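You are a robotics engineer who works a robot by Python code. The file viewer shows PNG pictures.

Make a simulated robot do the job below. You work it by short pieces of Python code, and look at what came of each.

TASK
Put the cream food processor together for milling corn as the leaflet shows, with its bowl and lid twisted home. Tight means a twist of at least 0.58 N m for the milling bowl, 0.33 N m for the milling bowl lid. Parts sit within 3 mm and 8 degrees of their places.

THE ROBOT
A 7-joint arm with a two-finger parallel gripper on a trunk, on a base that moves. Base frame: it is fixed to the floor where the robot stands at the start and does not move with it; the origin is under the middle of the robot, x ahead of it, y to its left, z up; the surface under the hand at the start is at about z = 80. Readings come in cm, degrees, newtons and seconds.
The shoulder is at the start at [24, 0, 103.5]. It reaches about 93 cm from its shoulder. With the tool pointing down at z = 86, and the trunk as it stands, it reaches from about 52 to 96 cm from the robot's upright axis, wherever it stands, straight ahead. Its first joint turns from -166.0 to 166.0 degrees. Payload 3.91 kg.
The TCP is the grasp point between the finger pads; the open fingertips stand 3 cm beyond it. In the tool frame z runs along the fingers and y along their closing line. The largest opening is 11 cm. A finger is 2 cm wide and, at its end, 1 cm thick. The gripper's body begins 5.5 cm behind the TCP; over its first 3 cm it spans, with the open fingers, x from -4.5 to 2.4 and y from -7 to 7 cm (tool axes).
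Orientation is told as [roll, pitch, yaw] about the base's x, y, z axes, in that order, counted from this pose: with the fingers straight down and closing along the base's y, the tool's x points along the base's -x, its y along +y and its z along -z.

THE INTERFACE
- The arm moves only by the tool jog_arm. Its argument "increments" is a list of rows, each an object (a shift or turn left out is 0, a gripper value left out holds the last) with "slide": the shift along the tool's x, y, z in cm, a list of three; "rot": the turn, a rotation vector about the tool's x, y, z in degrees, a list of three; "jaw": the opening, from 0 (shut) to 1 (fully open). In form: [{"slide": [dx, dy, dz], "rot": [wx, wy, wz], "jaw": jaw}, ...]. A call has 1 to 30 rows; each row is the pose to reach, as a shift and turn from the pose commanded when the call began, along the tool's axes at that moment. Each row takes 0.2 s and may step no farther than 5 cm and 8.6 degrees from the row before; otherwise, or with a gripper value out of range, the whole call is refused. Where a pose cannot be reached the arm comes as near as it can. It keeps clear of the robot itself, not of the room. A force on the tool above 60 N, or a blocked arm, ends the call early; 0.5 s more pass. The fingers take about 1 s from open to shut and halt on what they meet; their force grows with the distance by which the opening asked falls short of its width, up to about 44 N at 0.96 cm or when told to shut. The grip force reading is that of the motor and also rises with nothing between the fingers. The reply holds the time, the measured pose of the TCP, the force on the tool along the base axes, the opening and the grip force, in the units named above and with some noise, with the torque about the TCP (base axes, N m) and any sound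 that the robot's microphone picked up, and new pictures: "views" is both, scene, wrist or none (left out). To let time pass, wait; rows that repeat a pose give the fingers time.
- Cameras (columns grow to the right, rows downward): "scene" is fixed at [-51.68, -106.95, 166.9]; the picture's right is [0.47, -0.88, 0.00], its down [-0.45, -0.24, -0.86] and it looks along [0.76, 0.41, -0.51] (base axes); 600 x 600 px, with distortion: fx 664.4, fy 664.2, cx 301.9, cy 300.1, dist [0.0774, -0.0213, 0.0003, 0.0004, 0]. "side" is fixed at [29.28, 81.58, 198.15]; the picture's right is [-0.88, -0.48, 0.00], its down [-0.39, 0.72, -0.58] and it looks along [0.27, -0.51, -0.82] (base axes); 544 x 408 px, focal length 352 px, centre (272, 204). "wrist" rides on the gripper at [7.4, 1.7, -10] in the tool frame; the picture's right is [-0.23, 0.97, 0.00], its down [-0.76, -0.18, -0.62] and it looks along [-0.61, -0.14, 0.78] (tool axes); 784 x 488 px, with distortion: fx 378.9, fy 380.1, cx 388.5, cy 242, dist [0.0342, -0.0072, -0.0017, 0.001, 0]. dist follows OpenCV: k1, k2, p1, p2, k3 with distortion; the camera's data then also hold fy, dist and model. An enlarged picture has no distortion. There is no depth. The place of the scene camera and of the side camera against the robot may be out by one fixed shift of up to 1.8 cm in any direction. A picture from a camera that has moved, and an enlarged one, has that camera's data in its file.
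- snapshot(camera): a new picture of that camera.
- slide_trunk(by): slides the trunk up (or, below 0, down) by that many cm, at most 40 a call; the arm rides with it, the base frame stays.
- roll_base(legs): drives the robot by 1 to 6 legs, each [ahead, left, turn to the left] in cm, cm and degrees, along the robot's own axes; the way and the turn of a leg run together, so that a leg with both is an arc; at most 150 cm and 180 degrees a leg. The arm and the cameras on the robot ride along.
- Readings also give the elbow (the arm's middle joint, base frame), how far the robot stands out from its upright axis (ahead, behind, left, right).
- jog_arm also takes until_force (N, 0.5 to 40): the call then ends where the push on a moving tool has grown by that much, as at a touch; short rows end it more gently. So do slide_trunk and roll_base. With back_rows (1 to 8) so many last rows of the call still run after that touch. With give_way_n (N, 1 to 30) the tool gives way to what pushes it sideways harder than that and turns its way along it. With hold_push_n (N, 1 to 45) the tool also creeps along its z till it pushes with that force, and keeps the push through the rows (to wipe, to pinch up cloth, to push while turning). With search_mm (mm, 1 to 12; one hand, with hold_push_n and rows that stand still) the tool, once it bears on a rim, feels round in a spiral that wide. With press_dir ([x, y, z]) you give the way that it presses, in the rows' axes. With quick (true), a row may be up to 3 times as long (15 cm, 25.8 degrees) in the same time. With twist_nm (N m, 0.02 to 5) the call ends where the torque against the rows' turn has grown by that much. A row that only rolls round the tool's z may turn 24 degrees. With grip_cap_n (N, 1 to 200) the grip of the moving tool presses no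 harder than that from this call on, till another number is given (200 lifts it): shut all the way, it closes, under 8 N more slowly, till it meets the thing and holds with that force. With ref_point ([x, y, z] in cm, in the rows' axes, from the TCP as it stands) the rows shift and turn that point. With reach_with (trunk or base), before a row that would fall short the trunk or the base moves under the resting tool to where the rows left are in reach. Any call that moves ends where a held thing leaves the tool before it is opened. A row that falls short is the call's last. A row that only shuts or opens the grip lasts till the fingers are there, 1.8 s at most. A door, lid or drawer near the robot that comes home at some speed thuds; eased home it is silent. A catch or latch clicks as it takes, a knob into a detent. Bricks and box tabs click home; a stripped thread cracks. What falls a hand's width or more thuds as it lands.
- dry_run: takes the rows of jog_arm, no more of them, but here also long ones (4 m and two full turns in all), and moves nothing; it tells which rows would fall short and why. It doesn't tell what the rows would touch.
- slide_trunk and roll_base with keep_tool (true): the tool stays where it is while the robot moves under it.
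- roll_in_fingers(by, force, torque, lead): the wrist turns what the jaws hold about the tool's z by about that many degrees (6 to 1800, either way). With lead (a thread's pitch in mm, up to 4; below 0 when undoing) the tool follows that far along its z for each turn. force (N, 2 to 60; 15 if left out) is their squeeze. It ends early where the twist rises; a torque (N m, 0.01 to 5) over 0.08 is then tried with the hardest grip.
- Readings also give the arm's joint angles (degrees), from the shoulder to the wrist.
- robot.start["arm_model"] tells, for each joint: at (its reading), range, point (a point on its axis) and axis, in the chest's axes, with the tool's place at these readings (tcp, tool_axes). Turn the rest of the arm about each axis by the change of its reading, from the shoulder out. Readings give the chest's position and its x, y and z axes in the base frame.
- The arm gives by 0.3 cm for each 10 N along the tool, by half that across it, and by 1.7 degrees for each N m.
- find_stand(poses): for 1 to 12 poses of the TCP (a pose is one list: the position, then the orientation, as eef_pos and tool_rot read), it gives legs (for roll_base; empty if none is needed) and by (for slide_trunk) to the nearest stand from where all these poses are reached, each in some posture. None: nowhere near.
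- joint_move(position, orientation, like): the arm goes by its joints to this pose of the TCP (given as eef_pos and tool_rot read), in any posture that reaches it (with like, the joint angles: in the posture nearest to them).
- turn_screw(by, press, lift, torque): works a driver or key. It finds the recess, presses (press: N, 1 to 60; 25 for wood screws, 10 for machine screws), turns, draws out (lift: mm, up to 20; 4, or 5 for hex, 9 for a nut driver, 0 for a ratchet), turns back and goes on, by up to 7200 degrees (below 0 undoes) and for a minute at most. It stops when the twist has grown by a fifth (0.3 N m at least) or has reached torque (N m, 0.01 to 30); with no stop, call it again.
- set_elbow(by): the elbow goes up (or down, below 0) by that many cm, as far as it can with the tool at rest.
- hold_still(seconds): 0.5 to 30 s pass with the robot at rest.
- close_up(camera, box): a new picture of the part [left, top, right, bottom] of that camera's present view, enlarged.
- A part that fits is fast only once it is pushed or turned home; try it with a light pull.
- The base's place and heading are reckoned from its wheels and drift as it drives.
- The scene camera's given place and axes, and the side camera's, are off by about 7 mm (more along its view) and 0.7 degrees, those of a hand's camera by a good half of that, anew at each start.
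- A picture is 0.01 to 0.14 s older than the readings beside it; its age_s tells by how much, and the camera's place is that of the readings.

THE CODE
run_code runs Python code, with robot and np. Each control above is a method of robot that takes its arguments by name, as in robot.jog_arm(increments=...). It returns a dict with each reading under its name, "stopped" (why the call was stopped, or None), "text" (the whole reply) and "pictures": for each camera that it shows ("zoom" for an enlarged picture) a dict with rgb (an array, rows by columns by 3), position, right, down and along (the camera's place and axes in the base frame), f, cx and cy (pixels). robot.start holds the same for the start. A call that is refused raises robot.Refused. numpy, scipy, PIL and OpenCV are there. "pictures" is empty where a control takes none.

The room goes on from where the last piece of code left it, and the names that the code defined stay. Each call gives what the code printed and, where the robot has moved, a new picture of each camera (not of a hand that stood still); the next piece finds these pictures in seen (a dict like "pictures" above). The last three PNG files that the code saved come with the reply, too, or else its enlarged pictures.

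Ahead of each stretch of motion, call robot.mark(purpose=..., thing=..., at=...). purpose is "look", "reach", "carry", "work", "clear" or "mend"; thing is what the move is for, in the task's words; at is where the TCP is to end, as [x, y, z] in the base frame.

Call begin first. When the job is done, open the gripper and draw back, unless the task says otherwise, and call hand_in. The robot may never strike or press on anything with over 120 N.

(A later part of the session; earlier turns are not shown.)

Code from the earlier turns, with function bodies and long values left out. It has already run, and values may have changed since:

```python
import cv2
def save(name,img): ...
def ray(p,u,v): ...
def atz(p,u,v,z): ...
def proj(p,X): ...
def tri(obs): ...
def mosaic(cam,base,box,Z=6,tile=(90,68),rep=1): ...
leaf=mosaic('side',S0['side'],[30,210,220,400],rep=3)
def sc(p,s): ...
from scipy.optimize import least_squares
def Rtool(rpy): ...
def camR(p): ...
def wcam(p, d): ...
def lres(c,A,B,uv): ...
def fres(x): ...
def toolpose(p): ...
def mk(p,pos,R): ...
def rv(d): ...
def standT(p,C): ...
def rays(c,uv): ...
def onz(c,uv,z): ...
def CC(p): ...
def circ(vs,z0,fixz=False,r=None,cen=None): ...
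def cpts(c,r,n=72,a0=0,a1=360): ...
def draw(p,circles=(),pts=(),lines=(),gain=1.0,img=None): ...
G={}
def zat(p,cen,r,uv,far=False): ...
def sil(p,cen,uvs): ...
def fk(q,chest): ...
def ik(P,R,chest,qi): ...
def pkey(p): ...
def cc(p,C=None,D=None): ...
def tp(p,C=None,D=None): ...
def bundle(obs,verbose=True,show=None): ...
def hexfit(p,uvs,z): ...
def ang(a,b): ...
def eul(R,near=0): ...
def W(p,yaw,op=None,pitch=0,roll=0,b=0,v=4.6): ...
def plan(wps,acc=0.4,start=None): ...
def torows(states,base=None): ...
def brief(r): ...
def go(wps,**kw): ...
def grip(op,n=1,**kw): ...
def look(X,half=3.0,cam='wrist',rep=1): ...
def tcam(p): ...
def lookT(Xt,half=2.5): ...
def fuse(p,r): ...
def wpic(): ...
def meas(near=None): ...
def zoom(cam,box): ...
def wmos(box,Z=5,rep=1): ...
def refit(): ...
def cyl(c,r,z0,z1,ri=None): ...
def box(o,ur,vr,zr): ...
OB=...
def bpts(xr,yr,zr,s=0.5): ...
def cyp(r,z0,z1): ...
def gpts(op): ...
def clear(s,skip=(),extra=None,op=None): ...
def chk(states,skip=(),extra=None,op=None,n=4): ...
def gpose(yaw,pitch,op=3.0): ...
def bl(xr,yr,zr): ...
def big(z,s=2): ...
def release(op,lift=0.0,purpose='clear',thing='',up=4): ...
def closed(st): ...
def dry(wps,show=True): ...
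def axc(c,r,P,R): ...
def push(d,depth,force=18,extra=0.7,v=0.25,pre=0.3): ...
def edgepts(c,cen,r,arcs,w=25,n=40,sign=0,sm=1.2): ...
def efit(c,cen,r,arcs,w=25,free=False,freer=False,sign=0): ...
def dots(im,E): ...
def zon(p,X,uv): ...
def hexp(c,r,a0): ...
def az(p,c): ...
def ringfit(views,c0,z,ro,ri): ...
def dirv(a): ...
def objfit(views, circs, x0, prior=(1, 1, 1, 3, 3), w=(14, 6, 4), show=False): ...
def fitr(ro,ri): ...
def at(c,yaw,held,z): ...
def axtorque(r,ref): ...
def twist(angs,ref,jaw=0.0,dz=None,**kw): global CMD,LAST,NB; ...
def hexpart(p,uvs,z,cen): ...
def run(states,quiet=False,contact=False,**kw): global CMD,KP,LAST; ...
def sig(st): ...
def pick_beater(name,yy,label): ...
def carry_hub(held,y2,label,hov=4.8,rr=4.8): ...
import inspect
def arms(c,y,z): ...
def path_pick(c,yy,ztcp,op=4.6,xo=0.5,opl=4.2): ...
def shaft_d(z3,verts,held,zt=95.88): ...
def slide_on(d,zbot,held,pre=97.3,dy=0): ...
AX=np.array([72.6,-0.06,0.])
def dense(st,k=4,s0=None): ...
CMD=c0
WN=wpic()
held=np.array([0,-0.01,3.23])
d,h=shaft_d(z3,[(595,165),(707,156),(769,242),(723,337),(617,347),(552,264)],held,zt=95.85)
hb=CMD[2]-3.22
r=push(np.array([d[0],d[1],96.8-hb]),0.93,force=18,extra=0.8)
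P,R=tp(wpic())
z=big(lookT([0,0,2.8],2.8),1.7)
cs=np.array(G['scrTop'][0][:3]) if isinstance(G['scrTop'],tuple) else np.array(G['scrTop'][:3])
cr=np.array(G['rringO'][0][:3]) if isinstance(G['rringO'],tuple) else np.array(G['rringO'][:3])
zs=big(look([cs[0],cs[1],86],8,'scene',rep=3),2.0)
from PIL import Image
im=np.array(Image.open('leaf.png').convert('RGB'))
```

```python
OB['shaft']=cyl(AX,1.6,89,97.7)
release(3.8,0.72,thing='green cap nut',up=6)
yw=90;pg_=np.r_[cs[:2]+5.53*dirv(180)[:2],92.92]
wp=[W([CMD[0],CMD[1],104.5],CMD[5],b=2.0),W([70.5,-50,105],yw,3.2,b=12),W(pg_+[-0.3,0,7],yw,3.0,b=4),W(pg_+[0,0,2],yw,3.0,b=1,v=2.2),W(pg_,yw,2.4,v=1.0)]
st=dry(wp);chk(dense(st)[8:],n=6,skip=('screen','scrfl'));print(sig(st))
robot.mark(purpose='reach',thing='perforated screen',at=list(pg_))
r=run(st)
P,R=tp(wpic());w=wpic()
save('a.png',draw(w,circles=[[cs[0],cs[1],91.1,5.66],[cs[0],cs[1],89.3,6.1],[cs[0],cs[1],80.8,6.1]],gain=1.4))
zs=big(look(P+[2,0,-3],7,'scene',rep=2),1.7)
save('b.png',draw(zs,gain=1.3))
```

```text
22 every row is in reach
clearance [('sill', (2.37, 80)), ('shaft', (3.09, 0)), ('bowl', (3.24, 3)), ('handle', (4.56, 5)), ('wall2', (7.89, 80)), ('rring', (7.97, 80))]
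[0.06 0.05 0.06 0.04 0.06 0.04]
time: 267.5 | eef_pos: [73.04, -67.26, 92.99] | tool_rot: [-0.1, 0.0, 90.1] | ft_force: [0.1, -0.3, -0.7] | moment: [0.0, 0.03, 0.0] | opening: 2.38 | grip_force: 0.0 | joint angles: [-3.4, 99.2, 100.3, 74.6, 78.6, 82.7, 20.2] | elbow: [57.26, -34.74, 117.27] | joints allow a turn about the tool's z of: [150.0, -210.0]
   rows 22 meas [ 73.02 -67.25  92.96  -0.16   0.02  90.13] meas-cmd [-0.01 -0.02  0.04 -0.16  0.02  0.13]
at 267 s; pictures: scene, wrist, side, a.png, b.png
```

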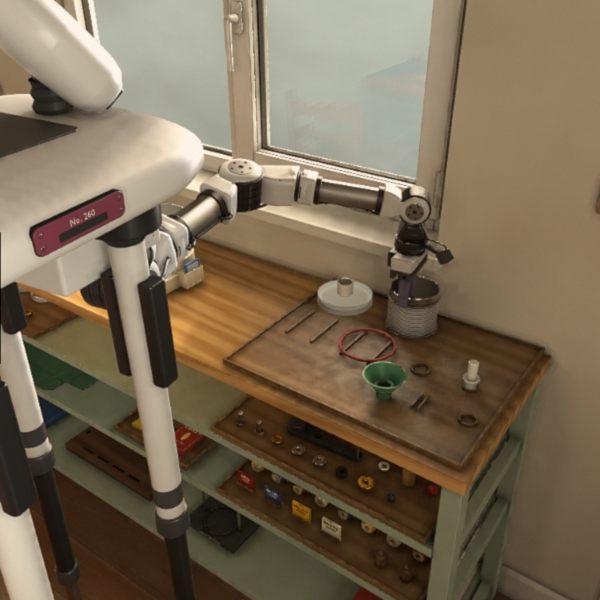

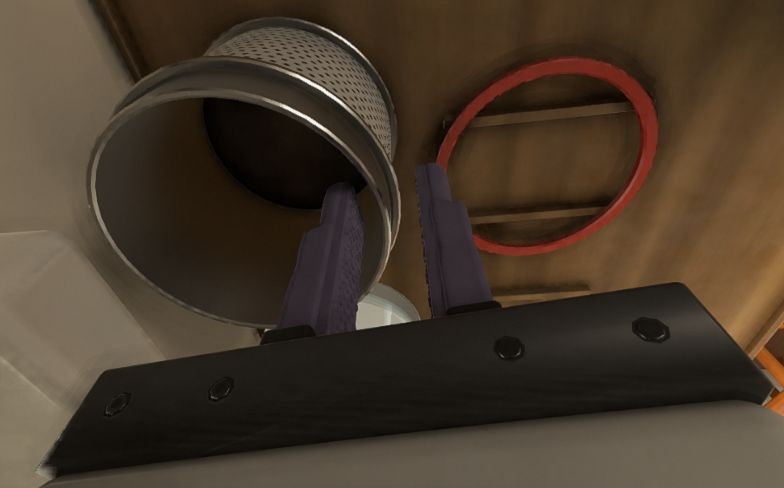

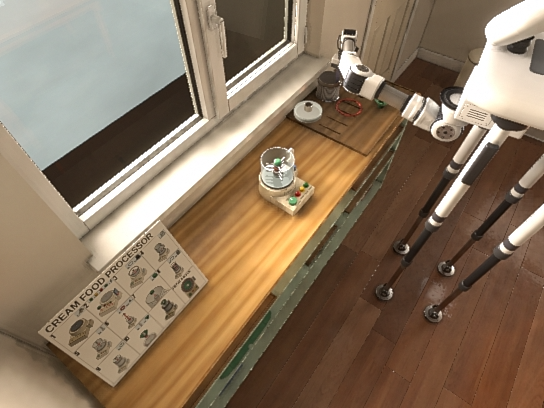

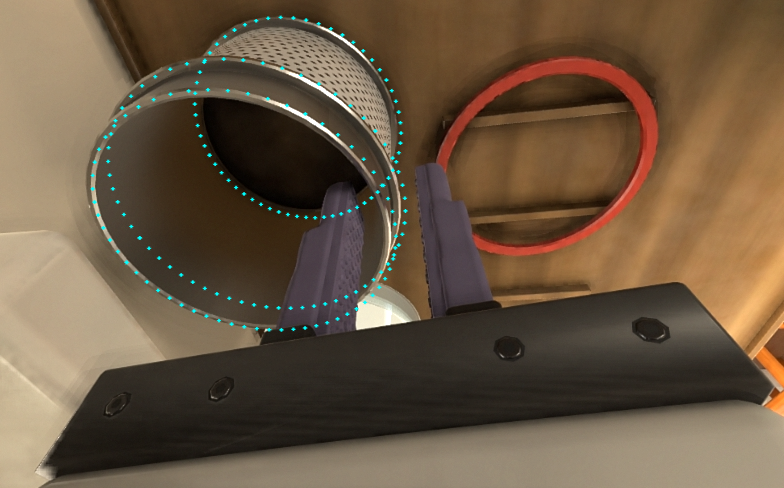

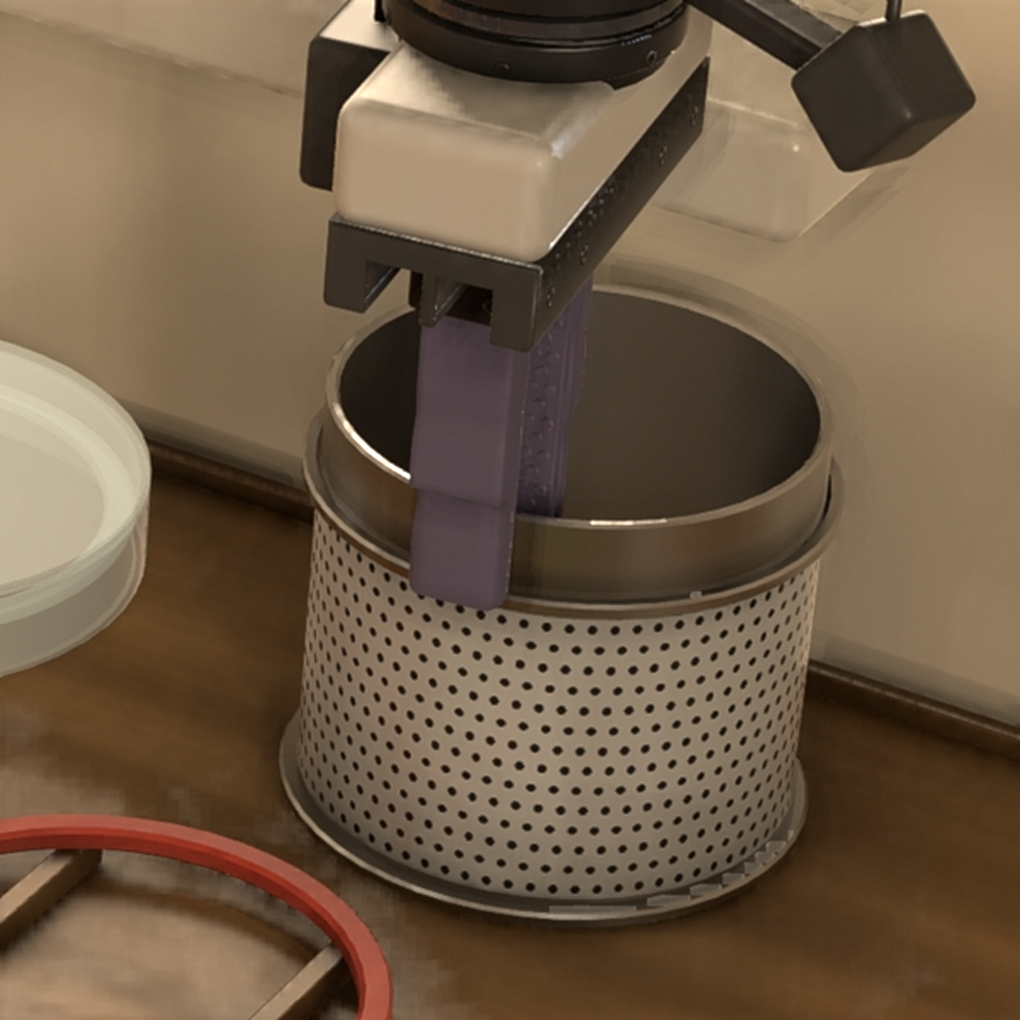

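```python
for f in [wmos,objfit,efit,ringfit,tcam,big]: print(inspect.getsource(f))
M0=wmos([70,0,430,345],3.5)
save('a.png',draw(M0,gain=1.6))
MR=wmos([425,45,675,270],4)
save('b.png',draw(MR,circles=[[*cr[:2],82.03,6.48],[*cr[:2],82.03,5.75]],gain=1.4))
```

```text
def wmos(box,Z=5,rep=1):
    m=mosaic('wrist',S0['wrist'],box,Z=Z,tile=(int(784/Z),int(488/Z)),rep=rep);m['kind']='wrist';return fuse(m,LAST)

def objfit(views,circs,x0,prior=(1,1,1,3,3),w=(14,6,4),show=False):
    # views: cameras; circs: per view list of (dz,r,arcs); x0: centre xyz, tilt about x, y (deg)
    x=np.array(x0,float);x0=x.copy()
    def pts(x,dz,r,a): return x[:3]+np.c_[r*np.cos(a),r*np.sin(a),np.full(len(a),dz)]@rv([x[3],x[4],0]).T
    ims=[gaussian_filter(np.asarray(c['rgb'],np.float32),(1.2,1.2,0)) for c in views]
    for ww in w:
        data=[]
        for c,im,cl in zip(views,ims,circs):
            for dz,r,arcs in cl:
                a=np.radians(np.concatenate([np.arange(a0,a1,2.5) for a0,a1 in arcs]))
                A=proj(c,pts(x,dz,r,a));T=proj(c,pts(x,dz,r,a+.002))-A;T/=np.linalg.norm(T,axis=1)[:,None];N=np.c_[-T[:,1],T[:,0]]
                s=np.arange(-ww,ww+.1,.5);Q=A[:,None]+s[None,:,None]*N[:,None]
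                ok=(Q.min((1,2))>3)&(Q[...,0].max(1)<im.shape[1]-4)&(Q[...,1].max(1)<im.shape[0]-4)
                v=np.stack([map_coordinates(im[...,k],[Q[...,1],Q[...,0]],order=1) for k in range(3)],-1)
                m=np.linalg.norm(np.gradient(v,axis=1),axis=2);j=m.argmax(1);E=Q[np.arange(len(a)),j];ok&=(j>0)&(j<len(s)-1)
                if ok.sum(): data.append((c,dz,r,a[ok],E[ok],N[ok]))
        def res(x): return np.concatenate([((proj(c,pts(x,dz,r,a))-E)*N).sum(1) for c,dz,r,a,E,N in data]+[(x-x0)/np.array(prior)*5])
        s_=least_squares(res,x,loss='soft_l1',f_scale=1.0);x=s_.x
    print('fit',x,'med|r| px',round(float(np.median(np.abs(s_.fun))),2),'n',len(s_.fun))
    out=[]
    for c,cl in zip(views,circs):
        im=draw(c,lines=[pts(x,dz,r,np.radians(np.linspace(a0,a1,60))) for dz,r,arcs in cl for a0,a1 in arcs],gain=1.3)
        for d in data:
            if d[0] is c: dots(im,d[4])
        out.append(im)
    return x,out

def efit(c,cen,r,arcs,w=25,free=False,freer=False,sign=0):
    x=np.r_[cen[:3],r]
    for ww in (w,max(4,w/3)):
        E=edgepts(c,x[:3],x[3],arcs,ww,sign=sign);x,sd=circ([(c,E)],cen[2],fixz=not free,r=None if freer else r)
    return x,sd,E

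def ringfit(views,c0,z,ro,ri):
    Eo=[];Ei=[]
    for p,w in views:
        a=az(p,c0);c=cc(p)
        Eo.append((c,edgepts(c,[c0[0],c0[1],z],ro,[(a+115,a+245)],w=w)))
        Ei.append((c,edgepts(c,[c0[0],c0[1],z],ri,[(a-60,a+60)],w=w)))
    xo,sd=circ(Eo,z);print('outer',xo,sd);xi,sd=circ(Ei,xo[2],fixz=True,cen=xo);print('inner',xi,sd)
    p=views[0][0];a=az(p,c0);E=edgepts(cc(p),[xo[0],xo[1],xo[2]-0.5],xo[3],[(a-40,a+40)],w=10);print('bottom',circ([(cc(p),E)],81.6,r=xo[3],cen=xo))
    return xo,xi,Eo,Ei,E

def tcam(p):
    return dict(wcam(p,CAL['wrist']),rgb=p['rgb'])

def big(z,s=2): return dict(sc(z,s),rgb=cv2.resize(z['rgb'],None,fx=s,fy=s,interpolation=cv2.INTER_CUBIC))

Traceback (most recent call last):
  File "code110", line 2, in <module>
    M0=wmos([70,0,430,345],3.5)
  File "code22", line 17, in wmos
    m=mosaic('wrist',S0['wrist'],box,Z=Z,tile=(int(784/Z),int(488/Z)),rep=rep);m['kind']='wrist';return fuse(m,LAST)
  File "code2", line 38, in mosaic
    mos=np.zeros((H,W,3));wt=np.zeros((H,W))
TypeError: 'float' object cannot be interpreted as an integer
at 267 s; pictures: none, as the robot has not moved
```

```python
M0=wmos([70,0,430,345],4)
save('a.png',draw(M0,gain=1.6))
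MR=wmos([425,45,675,270],4)
save('b.png',draw(MR,circles=[[*cr[:2],82.03,6.48],[*cr[:2],82.03,5.75]],gain=1.4))
```

```text
at 267 s; pictures: a.png, b.png
```

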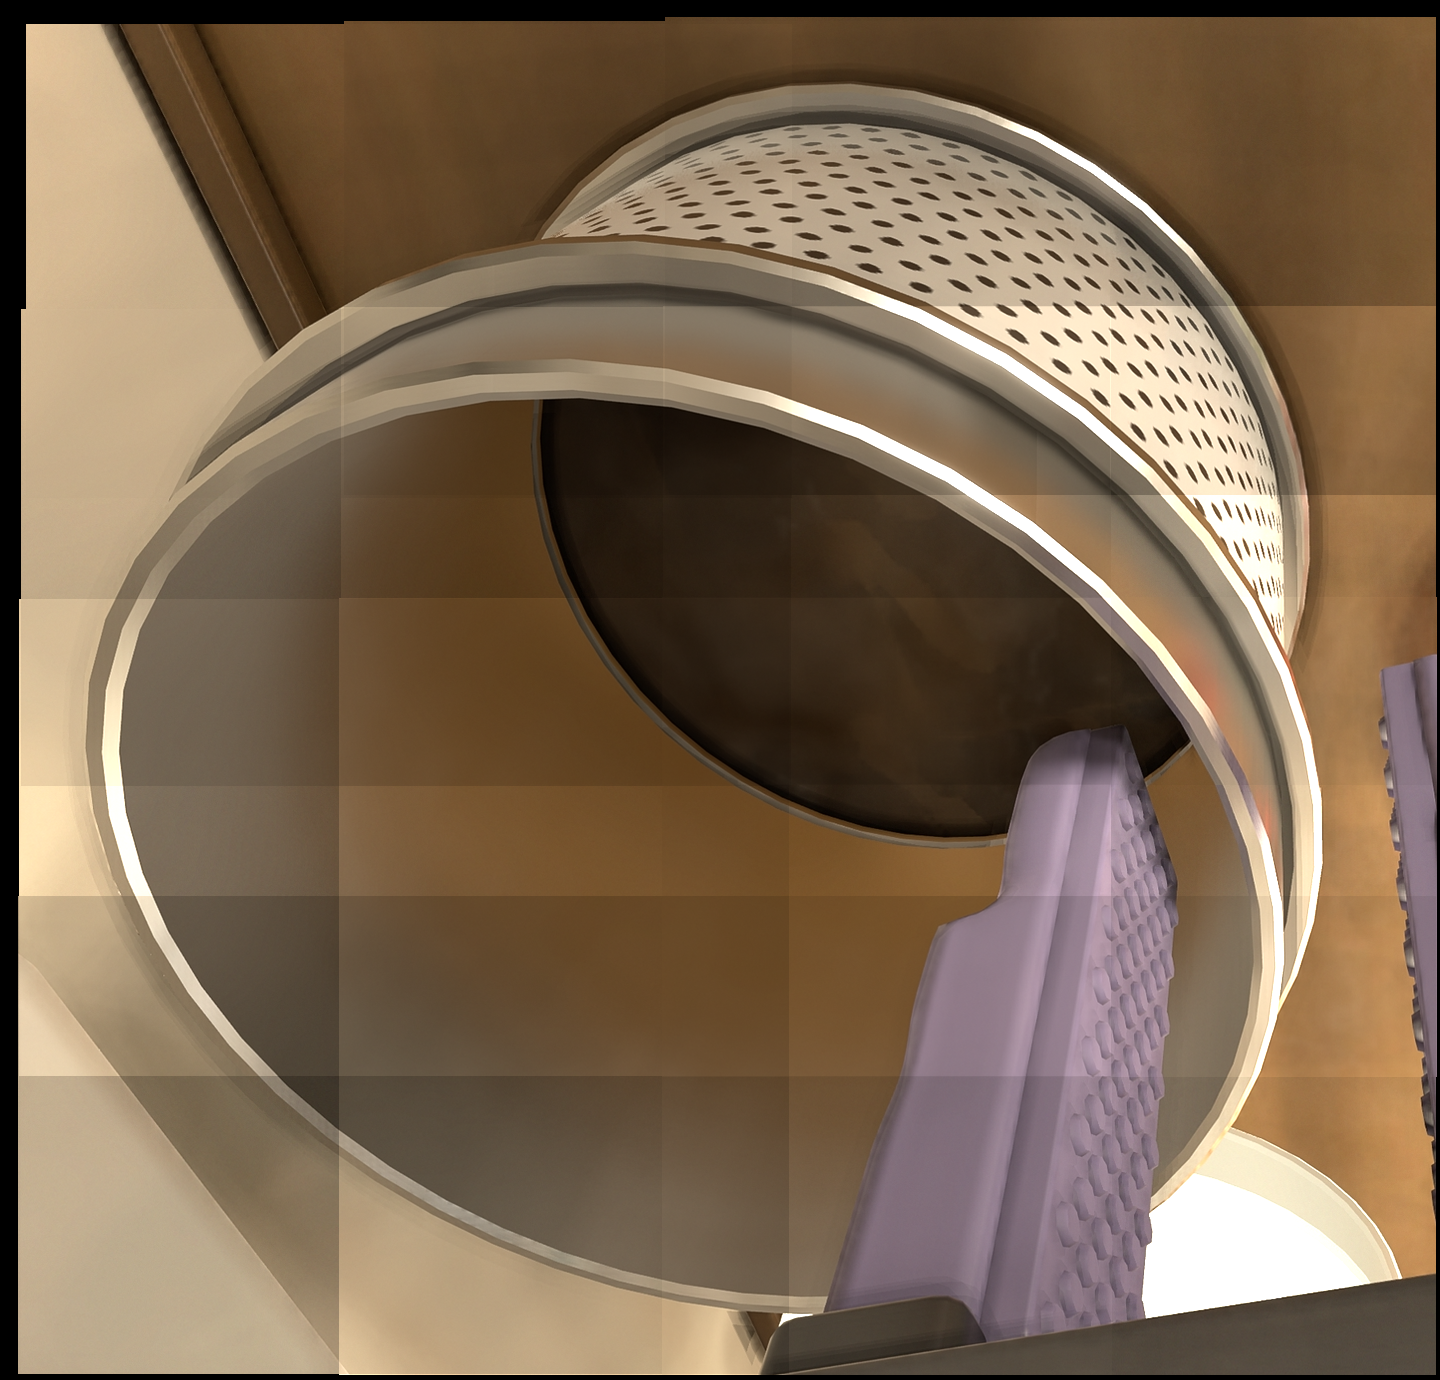

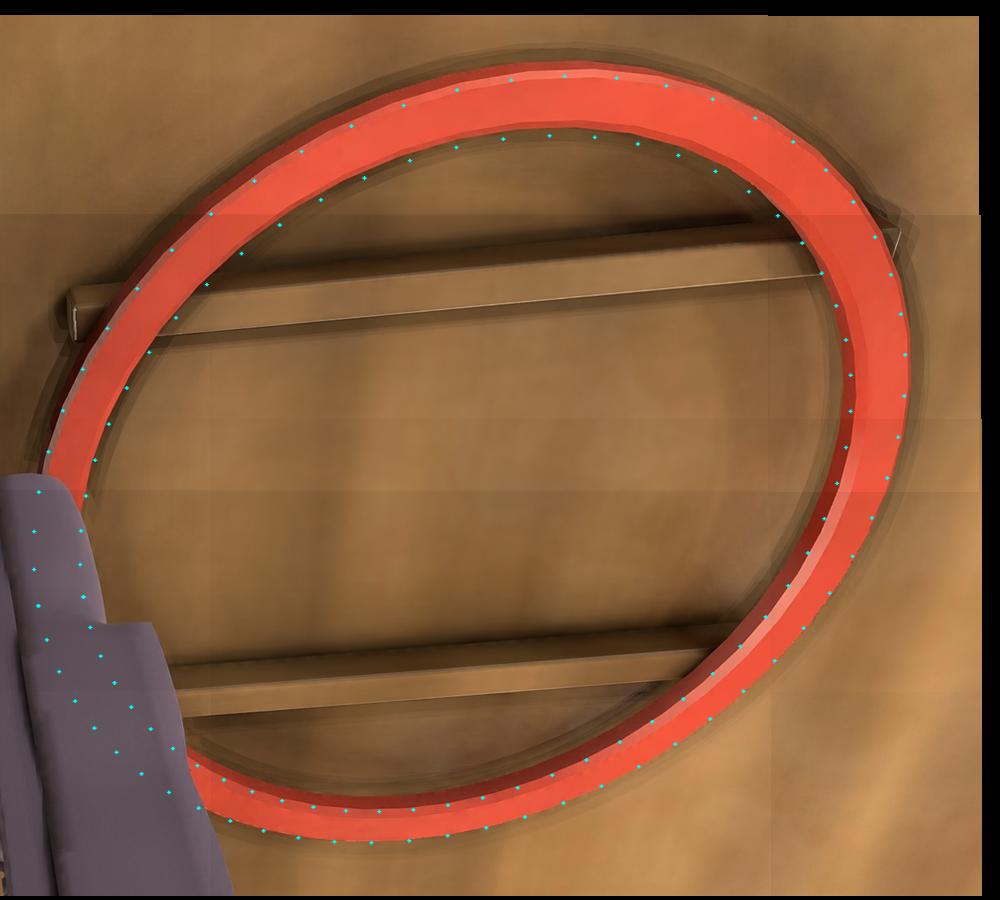

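```python
TC=tcam(M0)
top=[(111,750),(124,630),(205,499),(285,429),(465,384),(560,381),(720,395),(890,450),(1060,555),(1195,700),(1260,830),(1273,925),(1260,1040),(1225,1120),(700,1298),(530,1254),(340,1142),(210,1020),(130,875)]
foot=[(545,225),(610,162),(700,109),(780,86),(850,82),(940,95),(1030,127),(1120,181),(1210,270),(1275,380),(1306,500),(1306,590)]
inb=[(541,440),(552,545),(600,640),(690,738),(790,802),(900,833),(990,836)]
fl=[(275,352),(370,288),(480,251),(610,234),(740,241),(900,286),(1050,369),(1190,492),(1280,640),(1321,800),(1310,930)]
def cfit(cam,uv,z):
    X=onz(cam,uv,z)[:,:2];s=least_squares(lambda x:np.linalg.norm(X-x[:2],axis=1)-x[2],[*X.mean(0),5.5]);return np.round(s.x,3),round(float(s.fun.std()),3)
for z_ in (1.7,1.85,2.0): print('top',z_,cfit(TC,top,z_))
for z_ in (11.9,12.1,12.25): print('foot',z_,cfit(TC,foot,z_),'inner',cfit(TC,inb,z_))
for z_ in (3.6,3.8,4.0): print('flange',z_,cfit(TC,fl,z_))
print(CMD)
```

```text
top 1.7 (array([ 0.18, -5.54,  5.46]), 0.032)
top 1.85 (array([ 0.08, -5.64,  5.53]), 0.033)
top 2.0 (array([-0.02, -5.73,  5.6 ]), 0.033)
foot 11.9 (array([ 0.11, -5.64,  6.06]), 0.015) inner (array([ 0.13, -5.65,  5.34]), 0.026)
foot 12.1 (array([ 0.04, -5.71,  6.12]), 0.015) inner (array([ 0.06, -5.72,  5.39]), 0.026)
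foot 12.25 (array([-0.01, -5.76,  6.16]), 0.016) inner (array([ 0.01, -5.77,  5.43]), 0.027)
flange 3.6 (array([ 0.26, -5.52,  5.97]), 0.016)
flange 3.8 (array([ 0.15, -5.63,  6.06]), 0.016)
flange 4.0 (array([ 0.04, -5.73,  6.14]), 0.016)
[ 73.03 -67.23  92.93  -0.01   0.01  90.     2.4 ]
at 267 s; pictures: none, as the robot has not moved
```

```python
r=grip(0)
robot.mark(purpose='carry',thing='perforated screen',at=[AX[0]-5.6,AX[1],101.5])
st=dry([W(CMD[:3]+[0,0,2.4],90,v=1.0)])
r=run(np.vstack([st,st[-1]]))
M1=wmos([70,0,430,345],3)
SC=[(0,5.53),(10.07,6.07),(10.07,5.345),(1.98,6.07)]
def scr_lines(x):
    Rr=rv([x[3],x[4],0]);a=np.linspace(0,2*np.pi,120)
    return [x[:3]+np.c_[r_*np.cos(a),r_*np.sin(a),np.full(len(a),dz)]@Rr.T for dz,r_ in SC]
save('a.png',draw(tcam(M1),lines=scr_lines(np.array([.1,-5.55,1.85,0,0])),gain=1.5))
```

```text
time: 268.2 | eef_pos: [73.09, -67.24, 92.99] | tool_rot: [-0.3, -0.1, 89.9] | ft_force: [2.0, 0.2, 0.5] | mean force: [0.33, -0.09, 0.34] | moment: [0.01, -0.01, -0.19] | opening: 0.28 | grip_force: 44.2 | joint angles: [-3.4, 99.2, 100.3, 74.5, 78.6, 82.7, 20.4] | elbow: [57.26, -34.74, 117.27] | joints allow a turn about the tool's z of: [150.0, -210.0]
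   rows 1 meas [ 73.07 -67.23  92.96  -0.23  -0.01  89.98] meas-cmd [ 0.04  0.    0.03 -0.22 -0.02 -0.02]
3 every row is in reach
time: 269.6 | eef_pos: [72.96, -67.15, 95.33] | tool_rot: [0.4, -0.2, 90.1] | ft_force: [-0.3, 0.3, -9.4] | moment: [-0.05, 0.49, -0.02] | opening: 0.28 | grip_force: 44.0 | joint angles: [-3.5, 100.8, 98.8, 74.0, 76.8, 85.0, 20.8] | elbow: [57.05, -35.05, 118.29] | joints allow a turn about the tool's z of: [150.0, -200.0]
   rows 4 meas [ 72.97 -67.14  95.33   0.39  -0.15  90.14] meas-cmd [-0.05  0.09 -0.01  0.39 -0.15  0.14]
at 270 s; pictures: scene, wrist, side, a.png
```

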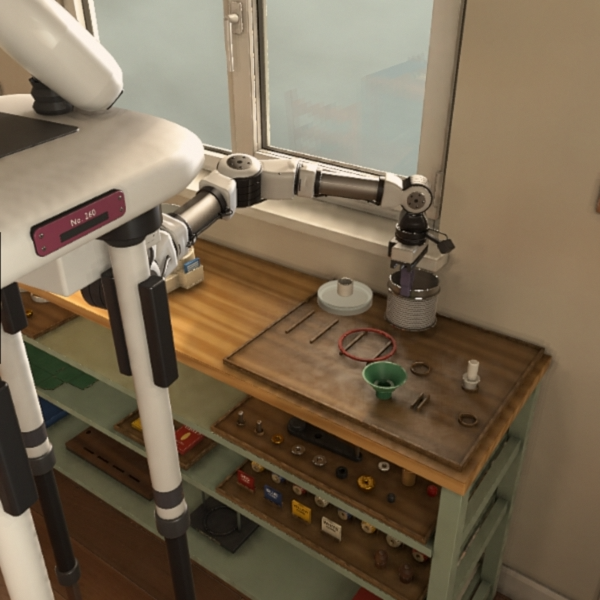

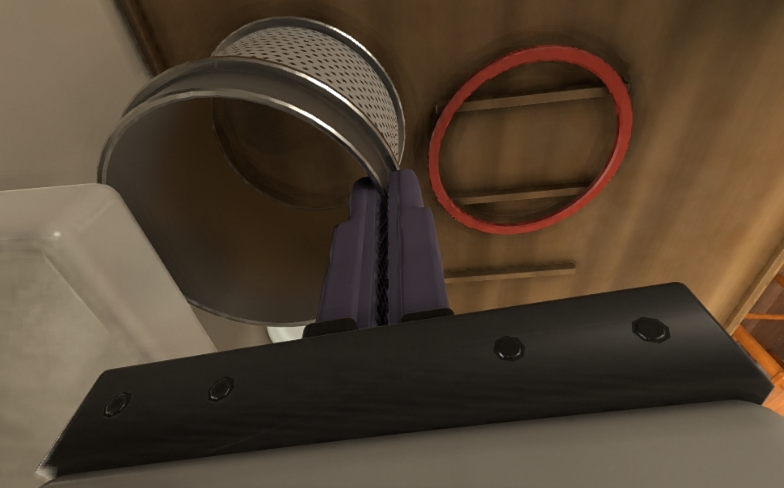

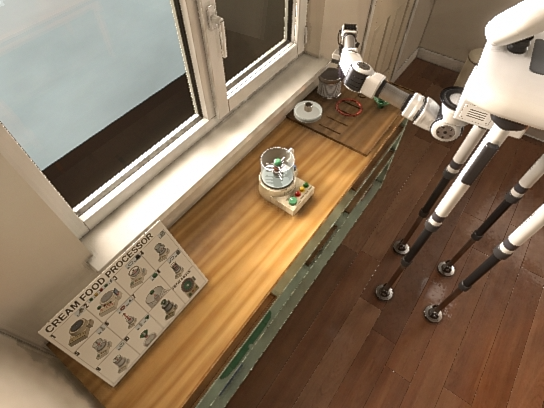

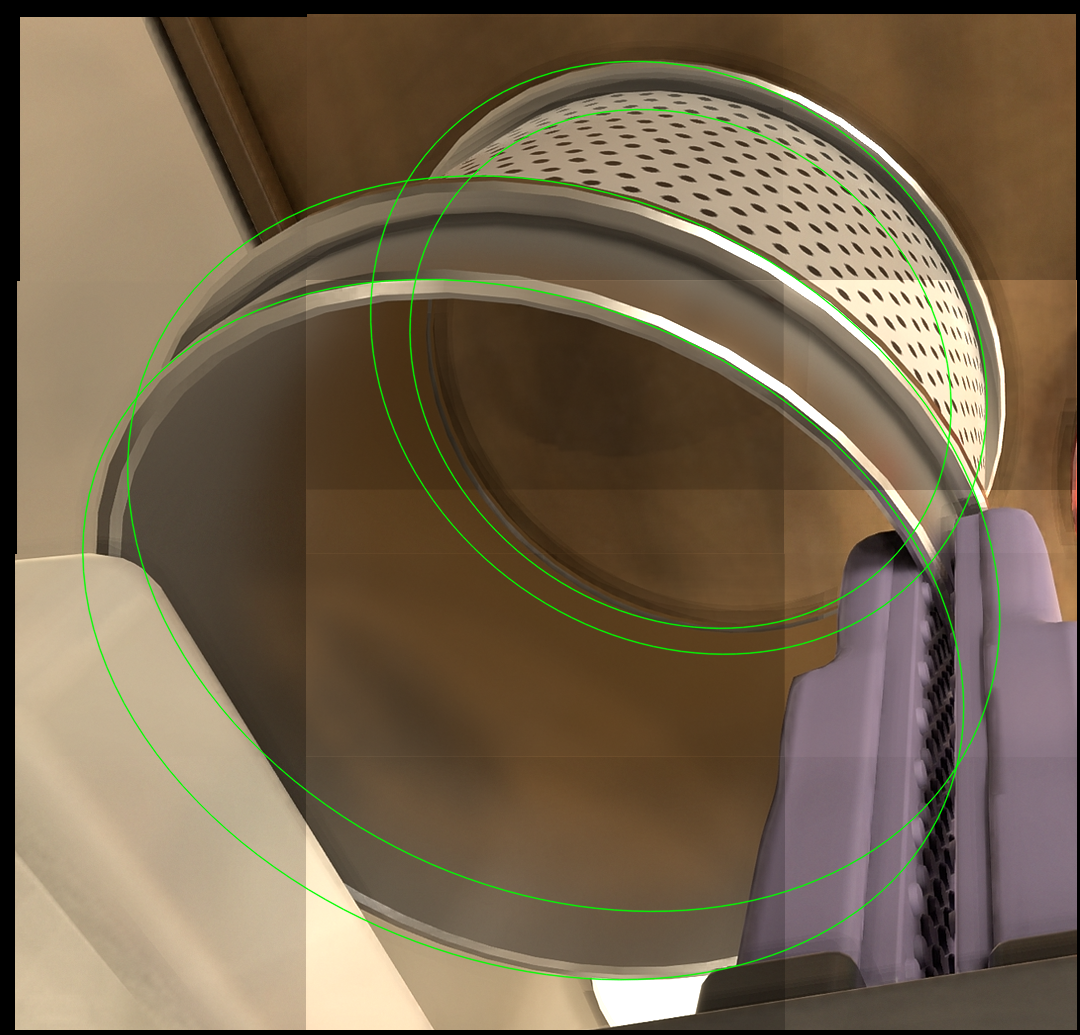

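```python
def scrfit(cam,sets,x0):
    def res(x):
        Rr=rv([x[3],x[4],0]);n=Rr[:,2];o=[]
        for (dz,r_),uv in zip(SC,sets):
            if not len(uv): continue
            c=x[:3]+dz*n;A=onz(cam,uv,0.0);Dv=A-cam['position'];t=((c-cam['position'])@n)/(Dv@n);X=cam['position']+Dv*t[:,None]
            o.append(np.linalg.norm(X-c,axis=1)-r_)
        return np.concatenate(o)
    s=least_squares(res,x0);return np.round(s.x,3),round(float(s.fun.std()),3)
za=zoom('wrist',[190,5,420,148])
r=robot.hold_still(seconds=2.0);LAST=r;print(brief(r))
zb=zoom('wrist',[190,5,420,148])
ga,gb=[cv2.cvtColor(np.asarray(q['rgb'],np.uint8),cv2.COLOR_RGB2GRAY) for q in (za,zb)]
pts=cv2.goodFeaturesToTrack(ga,200,0.05,6);p2,s_,_=cv2.calcOpticalFlowPyrLK(ga,gb,pts,None)
dd=(p2-pts)[s_[:,0]==1][:,0];print(len(dd),np.median(dd,0),dd.std(0), za['f'])
save('a.png',np.vstack([za['rgb'],zb['rgb']]).astype(np.uint8))
```

```text
time: 271.6 | eef_pos: [72.81, -67.18, 95.27] | tool_rot: [0.0, 0.2, 90.1] | ft_force: [-0.6, 0.4, -9.0] | mean force: [0.08, -0.02, -9.08] | moment: [0.03, 0.52, 0.0] | opening: 0.28 | grip_force: 43.7 | joint angles: [-3.7, 100.9, 98.8, 74.5, 77.1, 84.4, 20.5] | elbow: [56.97, -34.54, 118.34]
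200 [ 0.65 -0.21] [0.22 0.15] 1303.0
at 272 s; pictures: scene, wrist, side, a.png
```

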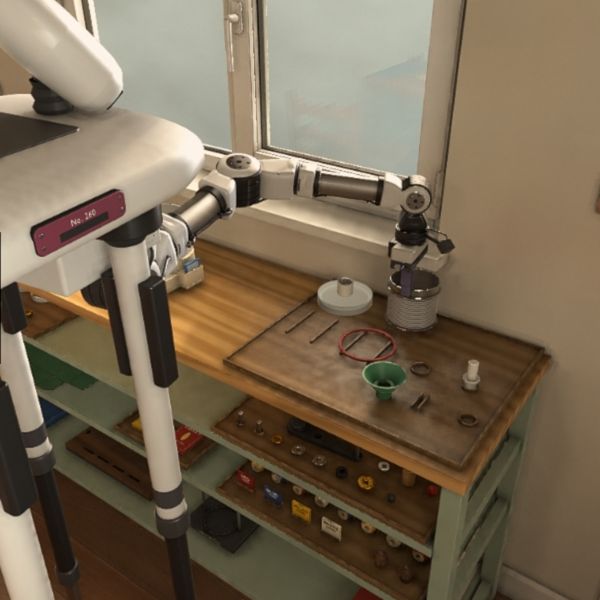

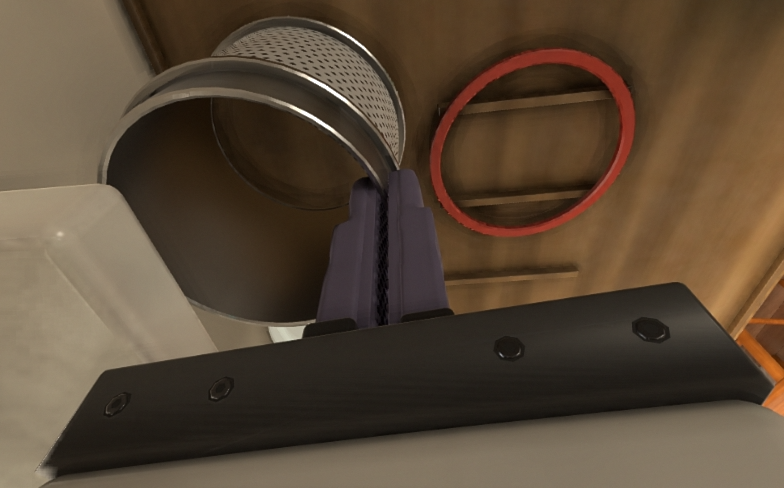

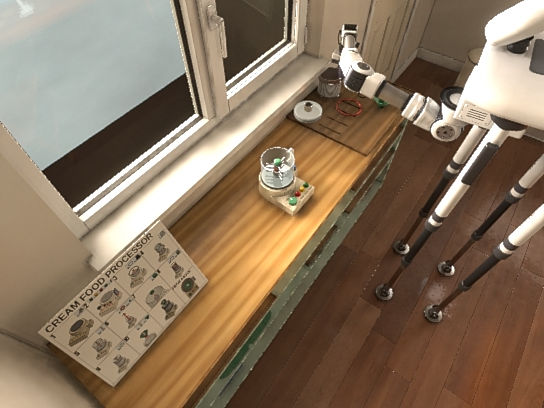

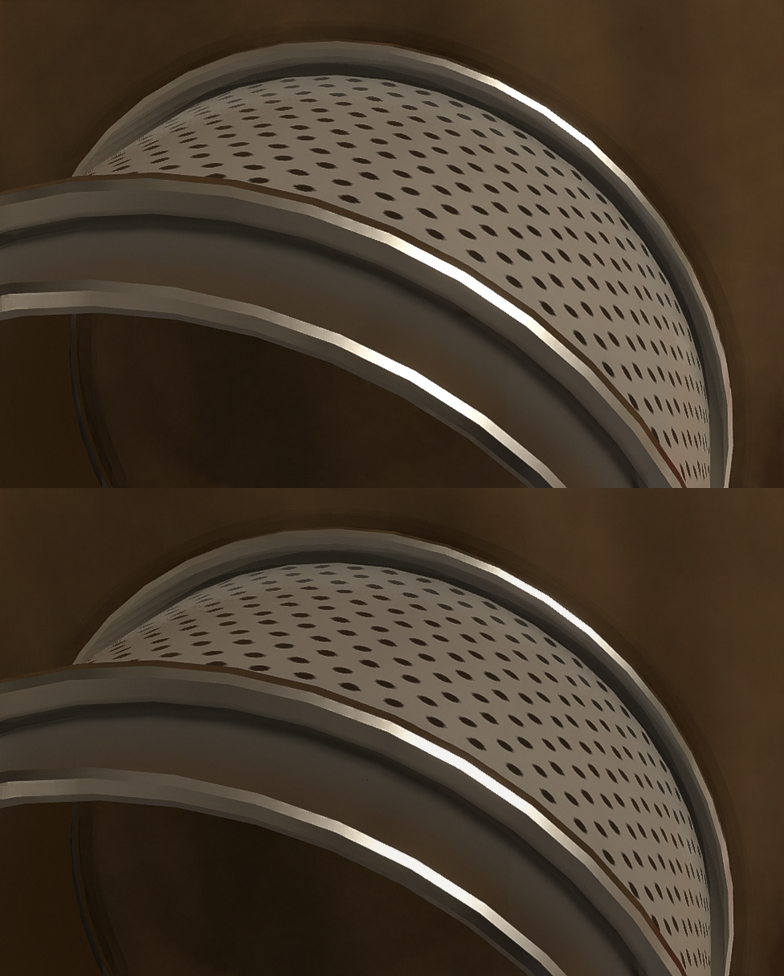

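```python
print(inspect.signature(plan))
top=[(115,530),(128,450),(165,385),(230,331),(320,298),(430,288),(540,299),(660,329),(780,392),(870,470),(925,545),(690,966),(600,968),(500,955),(400,917)]
foot=[(432,172),(480,120),(545,83),(610,64),(660,61),(740,71),(820,104),(890,152),(950,217),(990,295),(1005,380),(1000,460)]
inb=[(434,330),(445,420),(485,500),(550,565),(640,612),(740,627),(830,612)]
fl=[(180,325),(250,248),(340,201),(440,178),(540,180),(650,203),(760,254),(860,326),(940,420),(985,497)]
xs,sd=scrfit(tcam(M1),[top,foot,inb,fl],np.array([.1,-5.55,1.85,0,0]));print(xs,sd)
Rs=rv([xs[3],xs[4],0]);fc=xs[:3]+10.37*Rs[:,2];print('foot centre',fc)
HP=np.vstack([xs[:3]+cpts([0,0,dz],r_,36)@Rs.T for dz,r_ in [(0,5.66),(2,6.1),(6,5.66),(10.37,6.1)]])
for k in ('screen','scrfl','scrfoot'): OB.pop(k,None)
rl=-2.5;Rh=Rtool([rl,0,90]);print('axis in world',Rh@Rs[:,2])
ph=np.array([AX[0],AX[1],100.3])-Rh@fc;print(ph)
wp=[W(CMD[:3]+[-5.8,0.5,0.6],90,roll=-1,b=1.5,v=1.6),W([66.5,-60,108],90,roll=rl,b=7,v=2.6),W([ph[0],-28,ph[2]+0.8],90,roll=rl,b=10,v=3.6),W(ph,90,roll=rl,v=3.6)]
st=plan(wp,acc=0.12);print(len(st));chk(dense(st),n=6,op=0.3,extra=HP)
print(np.round(st[:,:4],1))
```

```text
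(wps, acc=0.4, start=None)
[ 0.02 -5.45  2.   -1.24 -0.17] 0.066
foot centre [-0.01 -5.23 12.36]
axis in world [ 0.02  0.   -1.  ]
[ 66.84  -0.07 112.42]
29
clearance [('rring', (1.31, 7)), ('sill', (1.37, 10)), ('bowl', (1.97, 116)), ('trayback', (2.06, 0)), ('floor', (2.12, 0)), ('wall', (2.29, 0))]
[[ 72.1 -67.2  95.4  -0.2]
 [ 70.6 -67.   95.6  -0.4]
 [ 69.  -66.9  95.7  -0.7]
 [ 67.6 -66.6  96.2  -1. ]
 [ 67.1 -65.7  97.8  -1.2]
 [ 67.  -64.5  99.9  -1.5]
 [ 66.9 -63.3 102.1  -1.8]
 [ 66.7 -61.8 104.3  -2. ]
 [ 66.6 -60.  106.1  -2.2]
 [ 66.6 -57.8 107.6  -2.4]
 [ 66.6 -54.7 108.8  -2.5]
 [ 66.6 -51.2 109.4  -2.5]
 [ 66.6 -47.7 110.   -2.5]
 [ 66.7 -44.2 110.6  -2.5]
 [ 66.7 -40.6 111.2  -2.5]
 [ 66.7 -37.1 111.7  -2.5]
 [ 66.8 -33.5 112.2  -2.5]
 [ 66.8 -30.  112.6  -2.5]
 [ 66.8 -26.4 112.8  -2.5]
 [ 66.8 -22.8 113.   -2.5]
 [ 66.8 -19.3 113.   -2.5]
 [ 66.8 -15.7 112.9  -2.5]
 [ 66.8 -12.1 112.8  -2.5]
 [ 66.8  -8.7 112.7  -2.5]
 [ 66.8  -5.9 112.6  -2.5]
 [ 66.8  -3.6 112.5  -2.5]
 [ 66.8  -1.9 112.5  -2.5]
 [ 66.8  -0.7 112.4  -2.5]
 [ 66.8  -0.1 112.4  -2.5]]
at 272 s; pictures: none, as the robot has not moved
```

```python
M1b=wmos([70,0,430,345],4)
save('a.png',draw(tcam(M1b),lines=scr_lines(xs),gain=1.5))
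```

```text
at 272 s; pictures: a.png
```

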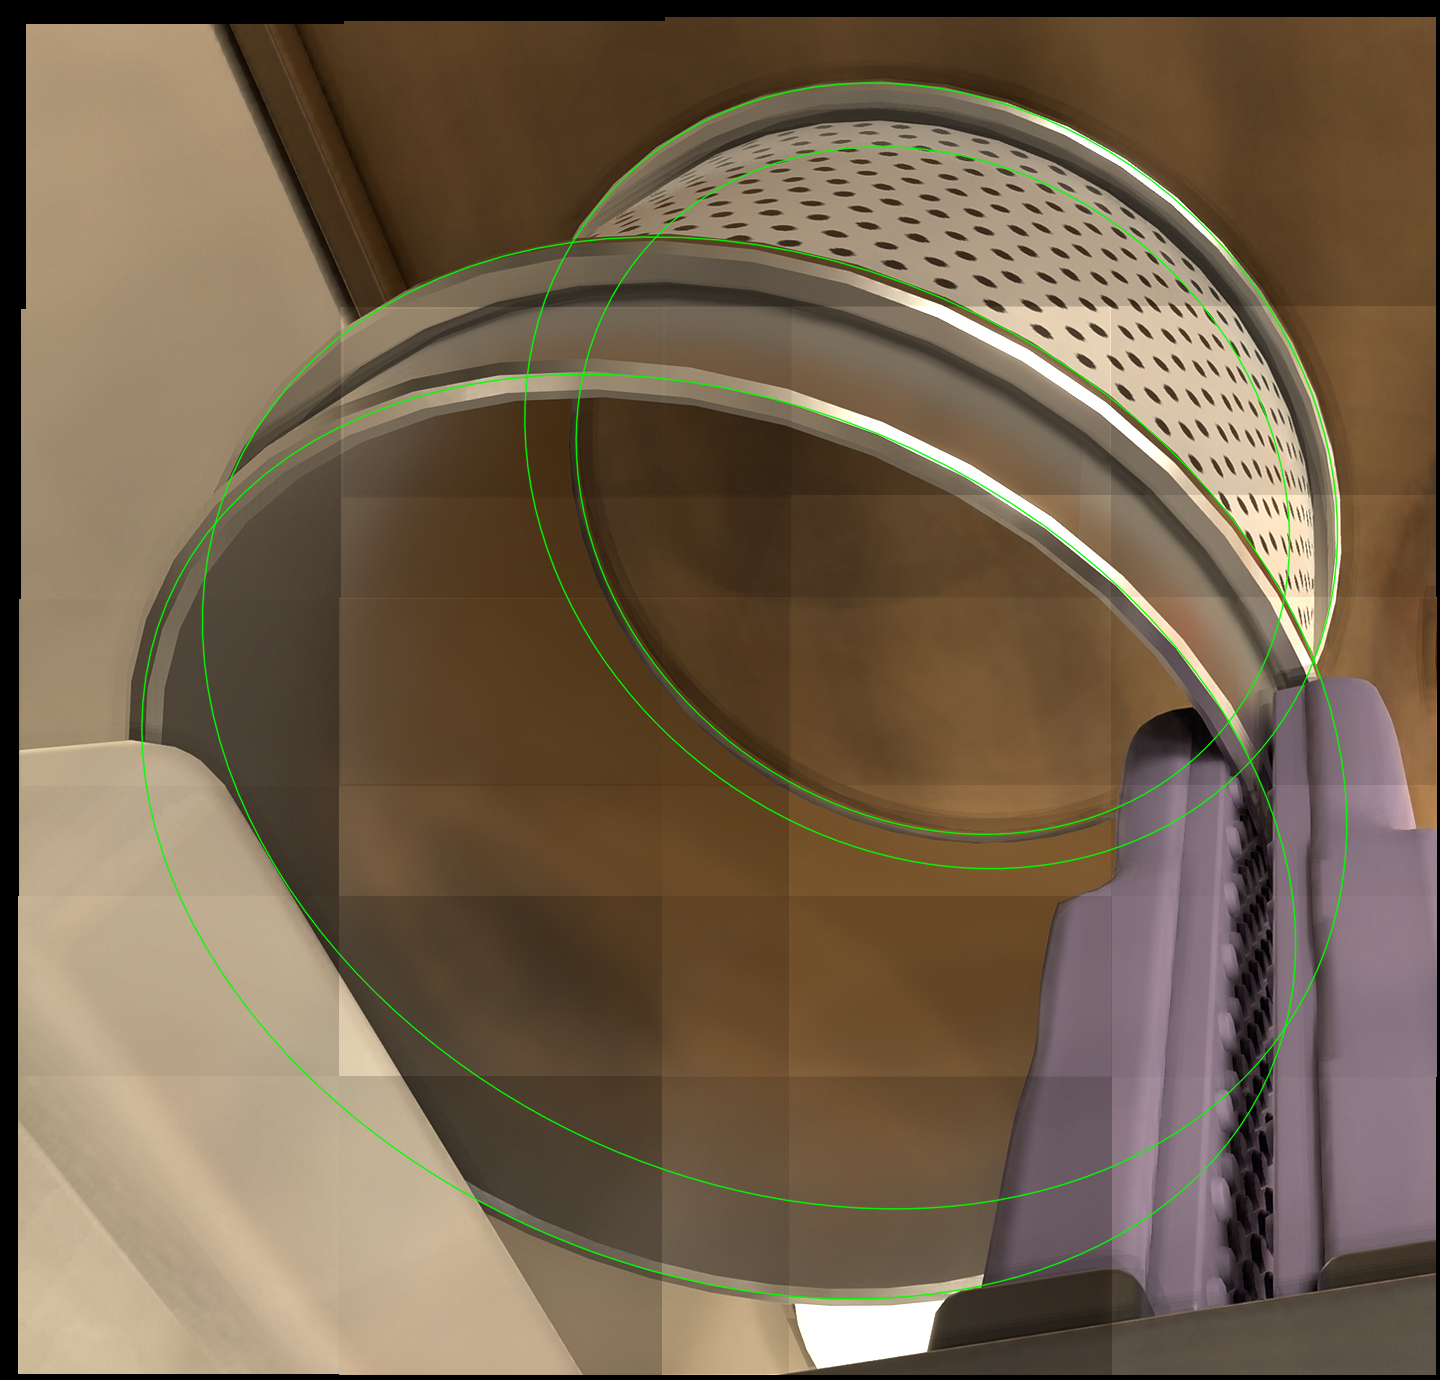

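```python
from scipy import ndimage as ndi
def holes(M):
    g=cv2.cvtColor(np.clip(M['rgb'],0,255).astype(np.uint8),cv2.COLOR_RGB2GRAY).astype(np.float32)
    bg=cv2.morphologyEx(g,cv2.MORPH_CLOSE,cv2.getStructuringElement(cv2.MORPH_ELLIPSE,(23,23)))
    q=1-g/np.maximum(bg,1);lab,n=ndi.label(q>0.4);ar=ndi.sum(np.ones_like(q),lab,range(1,n+1));cm=np.array(ndi.center_of_mass(q,lab,range(1,n+1)))[:,::-1]
    return cm[(ar>25)&(ar<260)]
def rays(cam,uv):
    D=onz(cam,uv,5.0)-cam['position'];return D/np.linalg.norm(D,axis=1)[:,None]
c0_=np.array([.1,-5.64,1.85]);T0=tcam(M0);h0=holes(M0);D=rays(T0,h0);o=T0['position']-c0_
a_=(D[:,:2]**2).sum(1);b_=2*D[:,:2]@o[:2];c_=o[:2]@o[:2]-5.64**2;disc=b_**2-4*a_*c_;t=(-b_-np.sqrt(np.maximum(disc,0)))/(2*a_);HX=o+D*t[:,None]
ok=(disc>0)&(HX[:,2]>3.6)&(HX[:,2]<9.2)&(h0[:,1]<480)&(h0[:,0]>700)&(h0[:,0]<1230);HX=HX[ok];print(len(HX))
# rim reference points: the same edges, kept with their own residual
def scrpose(M,x0,sets=None):
    T=tcam(M);h=holes(M);x=np.array(x0,float)
    for th in (14,8,4,2.5):
        pr=lambda x:proj(T,x[:3]+HX@rv(x[3:6]).T)
        dd=np.linalg.norm(pr(x)[:,None]-h[None],axis=2);j=dd.argmin(1);m=dd.min(1)<th
        s=least_squares(lambda x:np.r_[(pr(x)[m]-h[j[m]]).ravel(),(x[:3]+rv(x[3:6])@[-.1,5.53,0.6]-[0,0,2.47])*[10,20,10]],x,loss='soft_l1');x=s.x
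    print('pose',np.round(x,3),'n',m.sum(),'rms px',round(float(s.fun[:-3].std()),2));return x
xs6=scrpose(M1b,np.r_[0.1,-5.5,2.05,-1.8,0,0])
save('a.png',draw(tcam(M1b),lines=scr_lines(xs6),pts=list(xs6[:3]+HX@rv(xs6[3:]).T),gain=1.5))
```

```text
Traceback (most recent call last):
  File "code11", line 6, in onz
    d=rays(c,uv);o=c['position'];return o+d*((z-o[2])/d[:,2])[:,None]
  File "code117", line 8, in rays
    D=onz(cam,uv,5.0)-cam['position'];return D/np.linalg.norm(D,axis=1)[:,None]
      ~~~^^^^^^^^^^^^
  File "code11", line 6, in onz
    d=rays(c,uv);o=c['position'];return o+d*((z-o[2])/d[:,2])[:,None]
  File "code117", line 8, in rays
    D=onz(cam,uv,5.0)-cam['position'];return D/np.linalg.norm(D,axis=1)[:,None]
      ~~~^^^^^^^^^^^^
RecursionError: maximum recursion depth exceeded
at 272 s; pictures: none, as the robot has not moved
```

```python
import linecache,re
def rays(c,uv):
    uv=np.atleast_2d(np.array(uv,float))
    d=c['along'][None]+((uv[:,0]-c['cx'])/c['f'])[:,None]*c['right'][None]+((uv[:,1]-c['cy'])/c['f'])[:,None]*c['down'][None]
    return d
# names that earlier code defined as functions must stay functions
defs=set()
for k in list(linecache.cache):
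    if re.fullmatch(r'code\d+',k):
        for l in linecache.getlines(k):
            m_=re.match(r'def (\w+)\(',l)
            if m_: defs.add(m_.group(1))
print([n for n in defs if not callable(globals().get(n))]);print(sorted(defs))
c0_=np.array([.1,-5.64,1.85]);T0_=tcam(M0);h0=holes(M0);D_=rays(T0_,h0);o_=T0_['position']-c0_
a_=(D_[:,:2]**2).sum(1);b_=2*D_[:,:2]@o_[:2];c_=o_[:2]@o_[:2]-5.64**2;dsc_=b_**2-4*a_*c_;t_=(-b_-np.sqrt(np.maximum(dsc_,0)))/(2*a_);HX=o_+D_*t_[:,None]
ok=(dsc_>0)&(HX[:,2]>3.6)&(HX[:,2]<9.2)&(h0[:,1]<480)&(h0[:,0]>700)&(h0[:,0]<1230);HX=HX[ok];print(len(HX))
def scrpose(M,x0):
    T=tcam(M);h=holes(M);x=np.array(x0,float)
    for th in (14,8,4,2.5):
        pr=lambda x:proj(T,x[:3]+HX@rv(x[3:6]).T)
        dd=np.linalg.norm(pr(x)[:,None]-h[None],axis=2);j=dd.argmin(1);m=dd.min(1)<th
        s=least_squares(lambda x:np.r_[(pr(x)[m]-h[j[m]]).ravel(),(x[:3]+rv(x[3:6])@[-.1,5.53,0.6]-[0,0,2.47])*[10,20,10]],x,loss='soft_l1');x=s.x
    print('pose',np.round(x,3),'n',m.sum(),'rms px',round(float(s.fun[:-3].std()),2));return x
xs6=scrpose(M1b,np.r_[0.1,-5.5,2.05,-1.8,0,0])
save('a.png',draw(tcam(M1b),lines=scr_lines(xs6),pts=list(xs6[:3]+HX@rv(xs6[3:]).T),gain=1.5))
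```

```text
['scrpose']
['CC', 'Rtool', 'W', 'ang', 'arms', 'at', 'atz', 'axc', 'axtorque', 'az', 'big', 'bl', 'box', 'bpts', 'brief', 'bundle', 'camR', 'carry_hub', 'cc', 'cfit', 'chk', 'circ', 'clear', 'closed', 'cpts', 'cyl', 'cyp', 'dense', 'dirv', 'dots', 'draw', 'dry', 'edgepts', 'efit', 'eul', 'fitr', 'fk', 'fres', 'fuse', 'go', 'gpose', 'gpts', 'grip', 'hexfit', 'hexp', 'hexpart', 'holes', 'ik', 'look', 'lookT', 'lres', 'meas', 'mk', 'mosaic', 'objfit', 'onz', 'path_pick', 'pick_beater', 'pkey', 'plan', 'proj', 'push', 'ray', 'rays', 'refit', 'release', 'ringfit', 'run', 'rv', 'save', 'sc', 'scr_lines', 'scrfit', 'scrpose', 'shaft_d', 'sig', 'sil', 'slide_on', 'standT', 'tcam', 'toolpose', 'torows', 'tp', 'tri', 'twist', 'wcam', 'wmos', 'wpic', 'zat', 'zon', 'zoom']
143
pose [ 0.02 -5.42  1.97 -1.38 -0.08 -0.93] n 143 rms px 0.12
at 272 s; pictures: a.png
```

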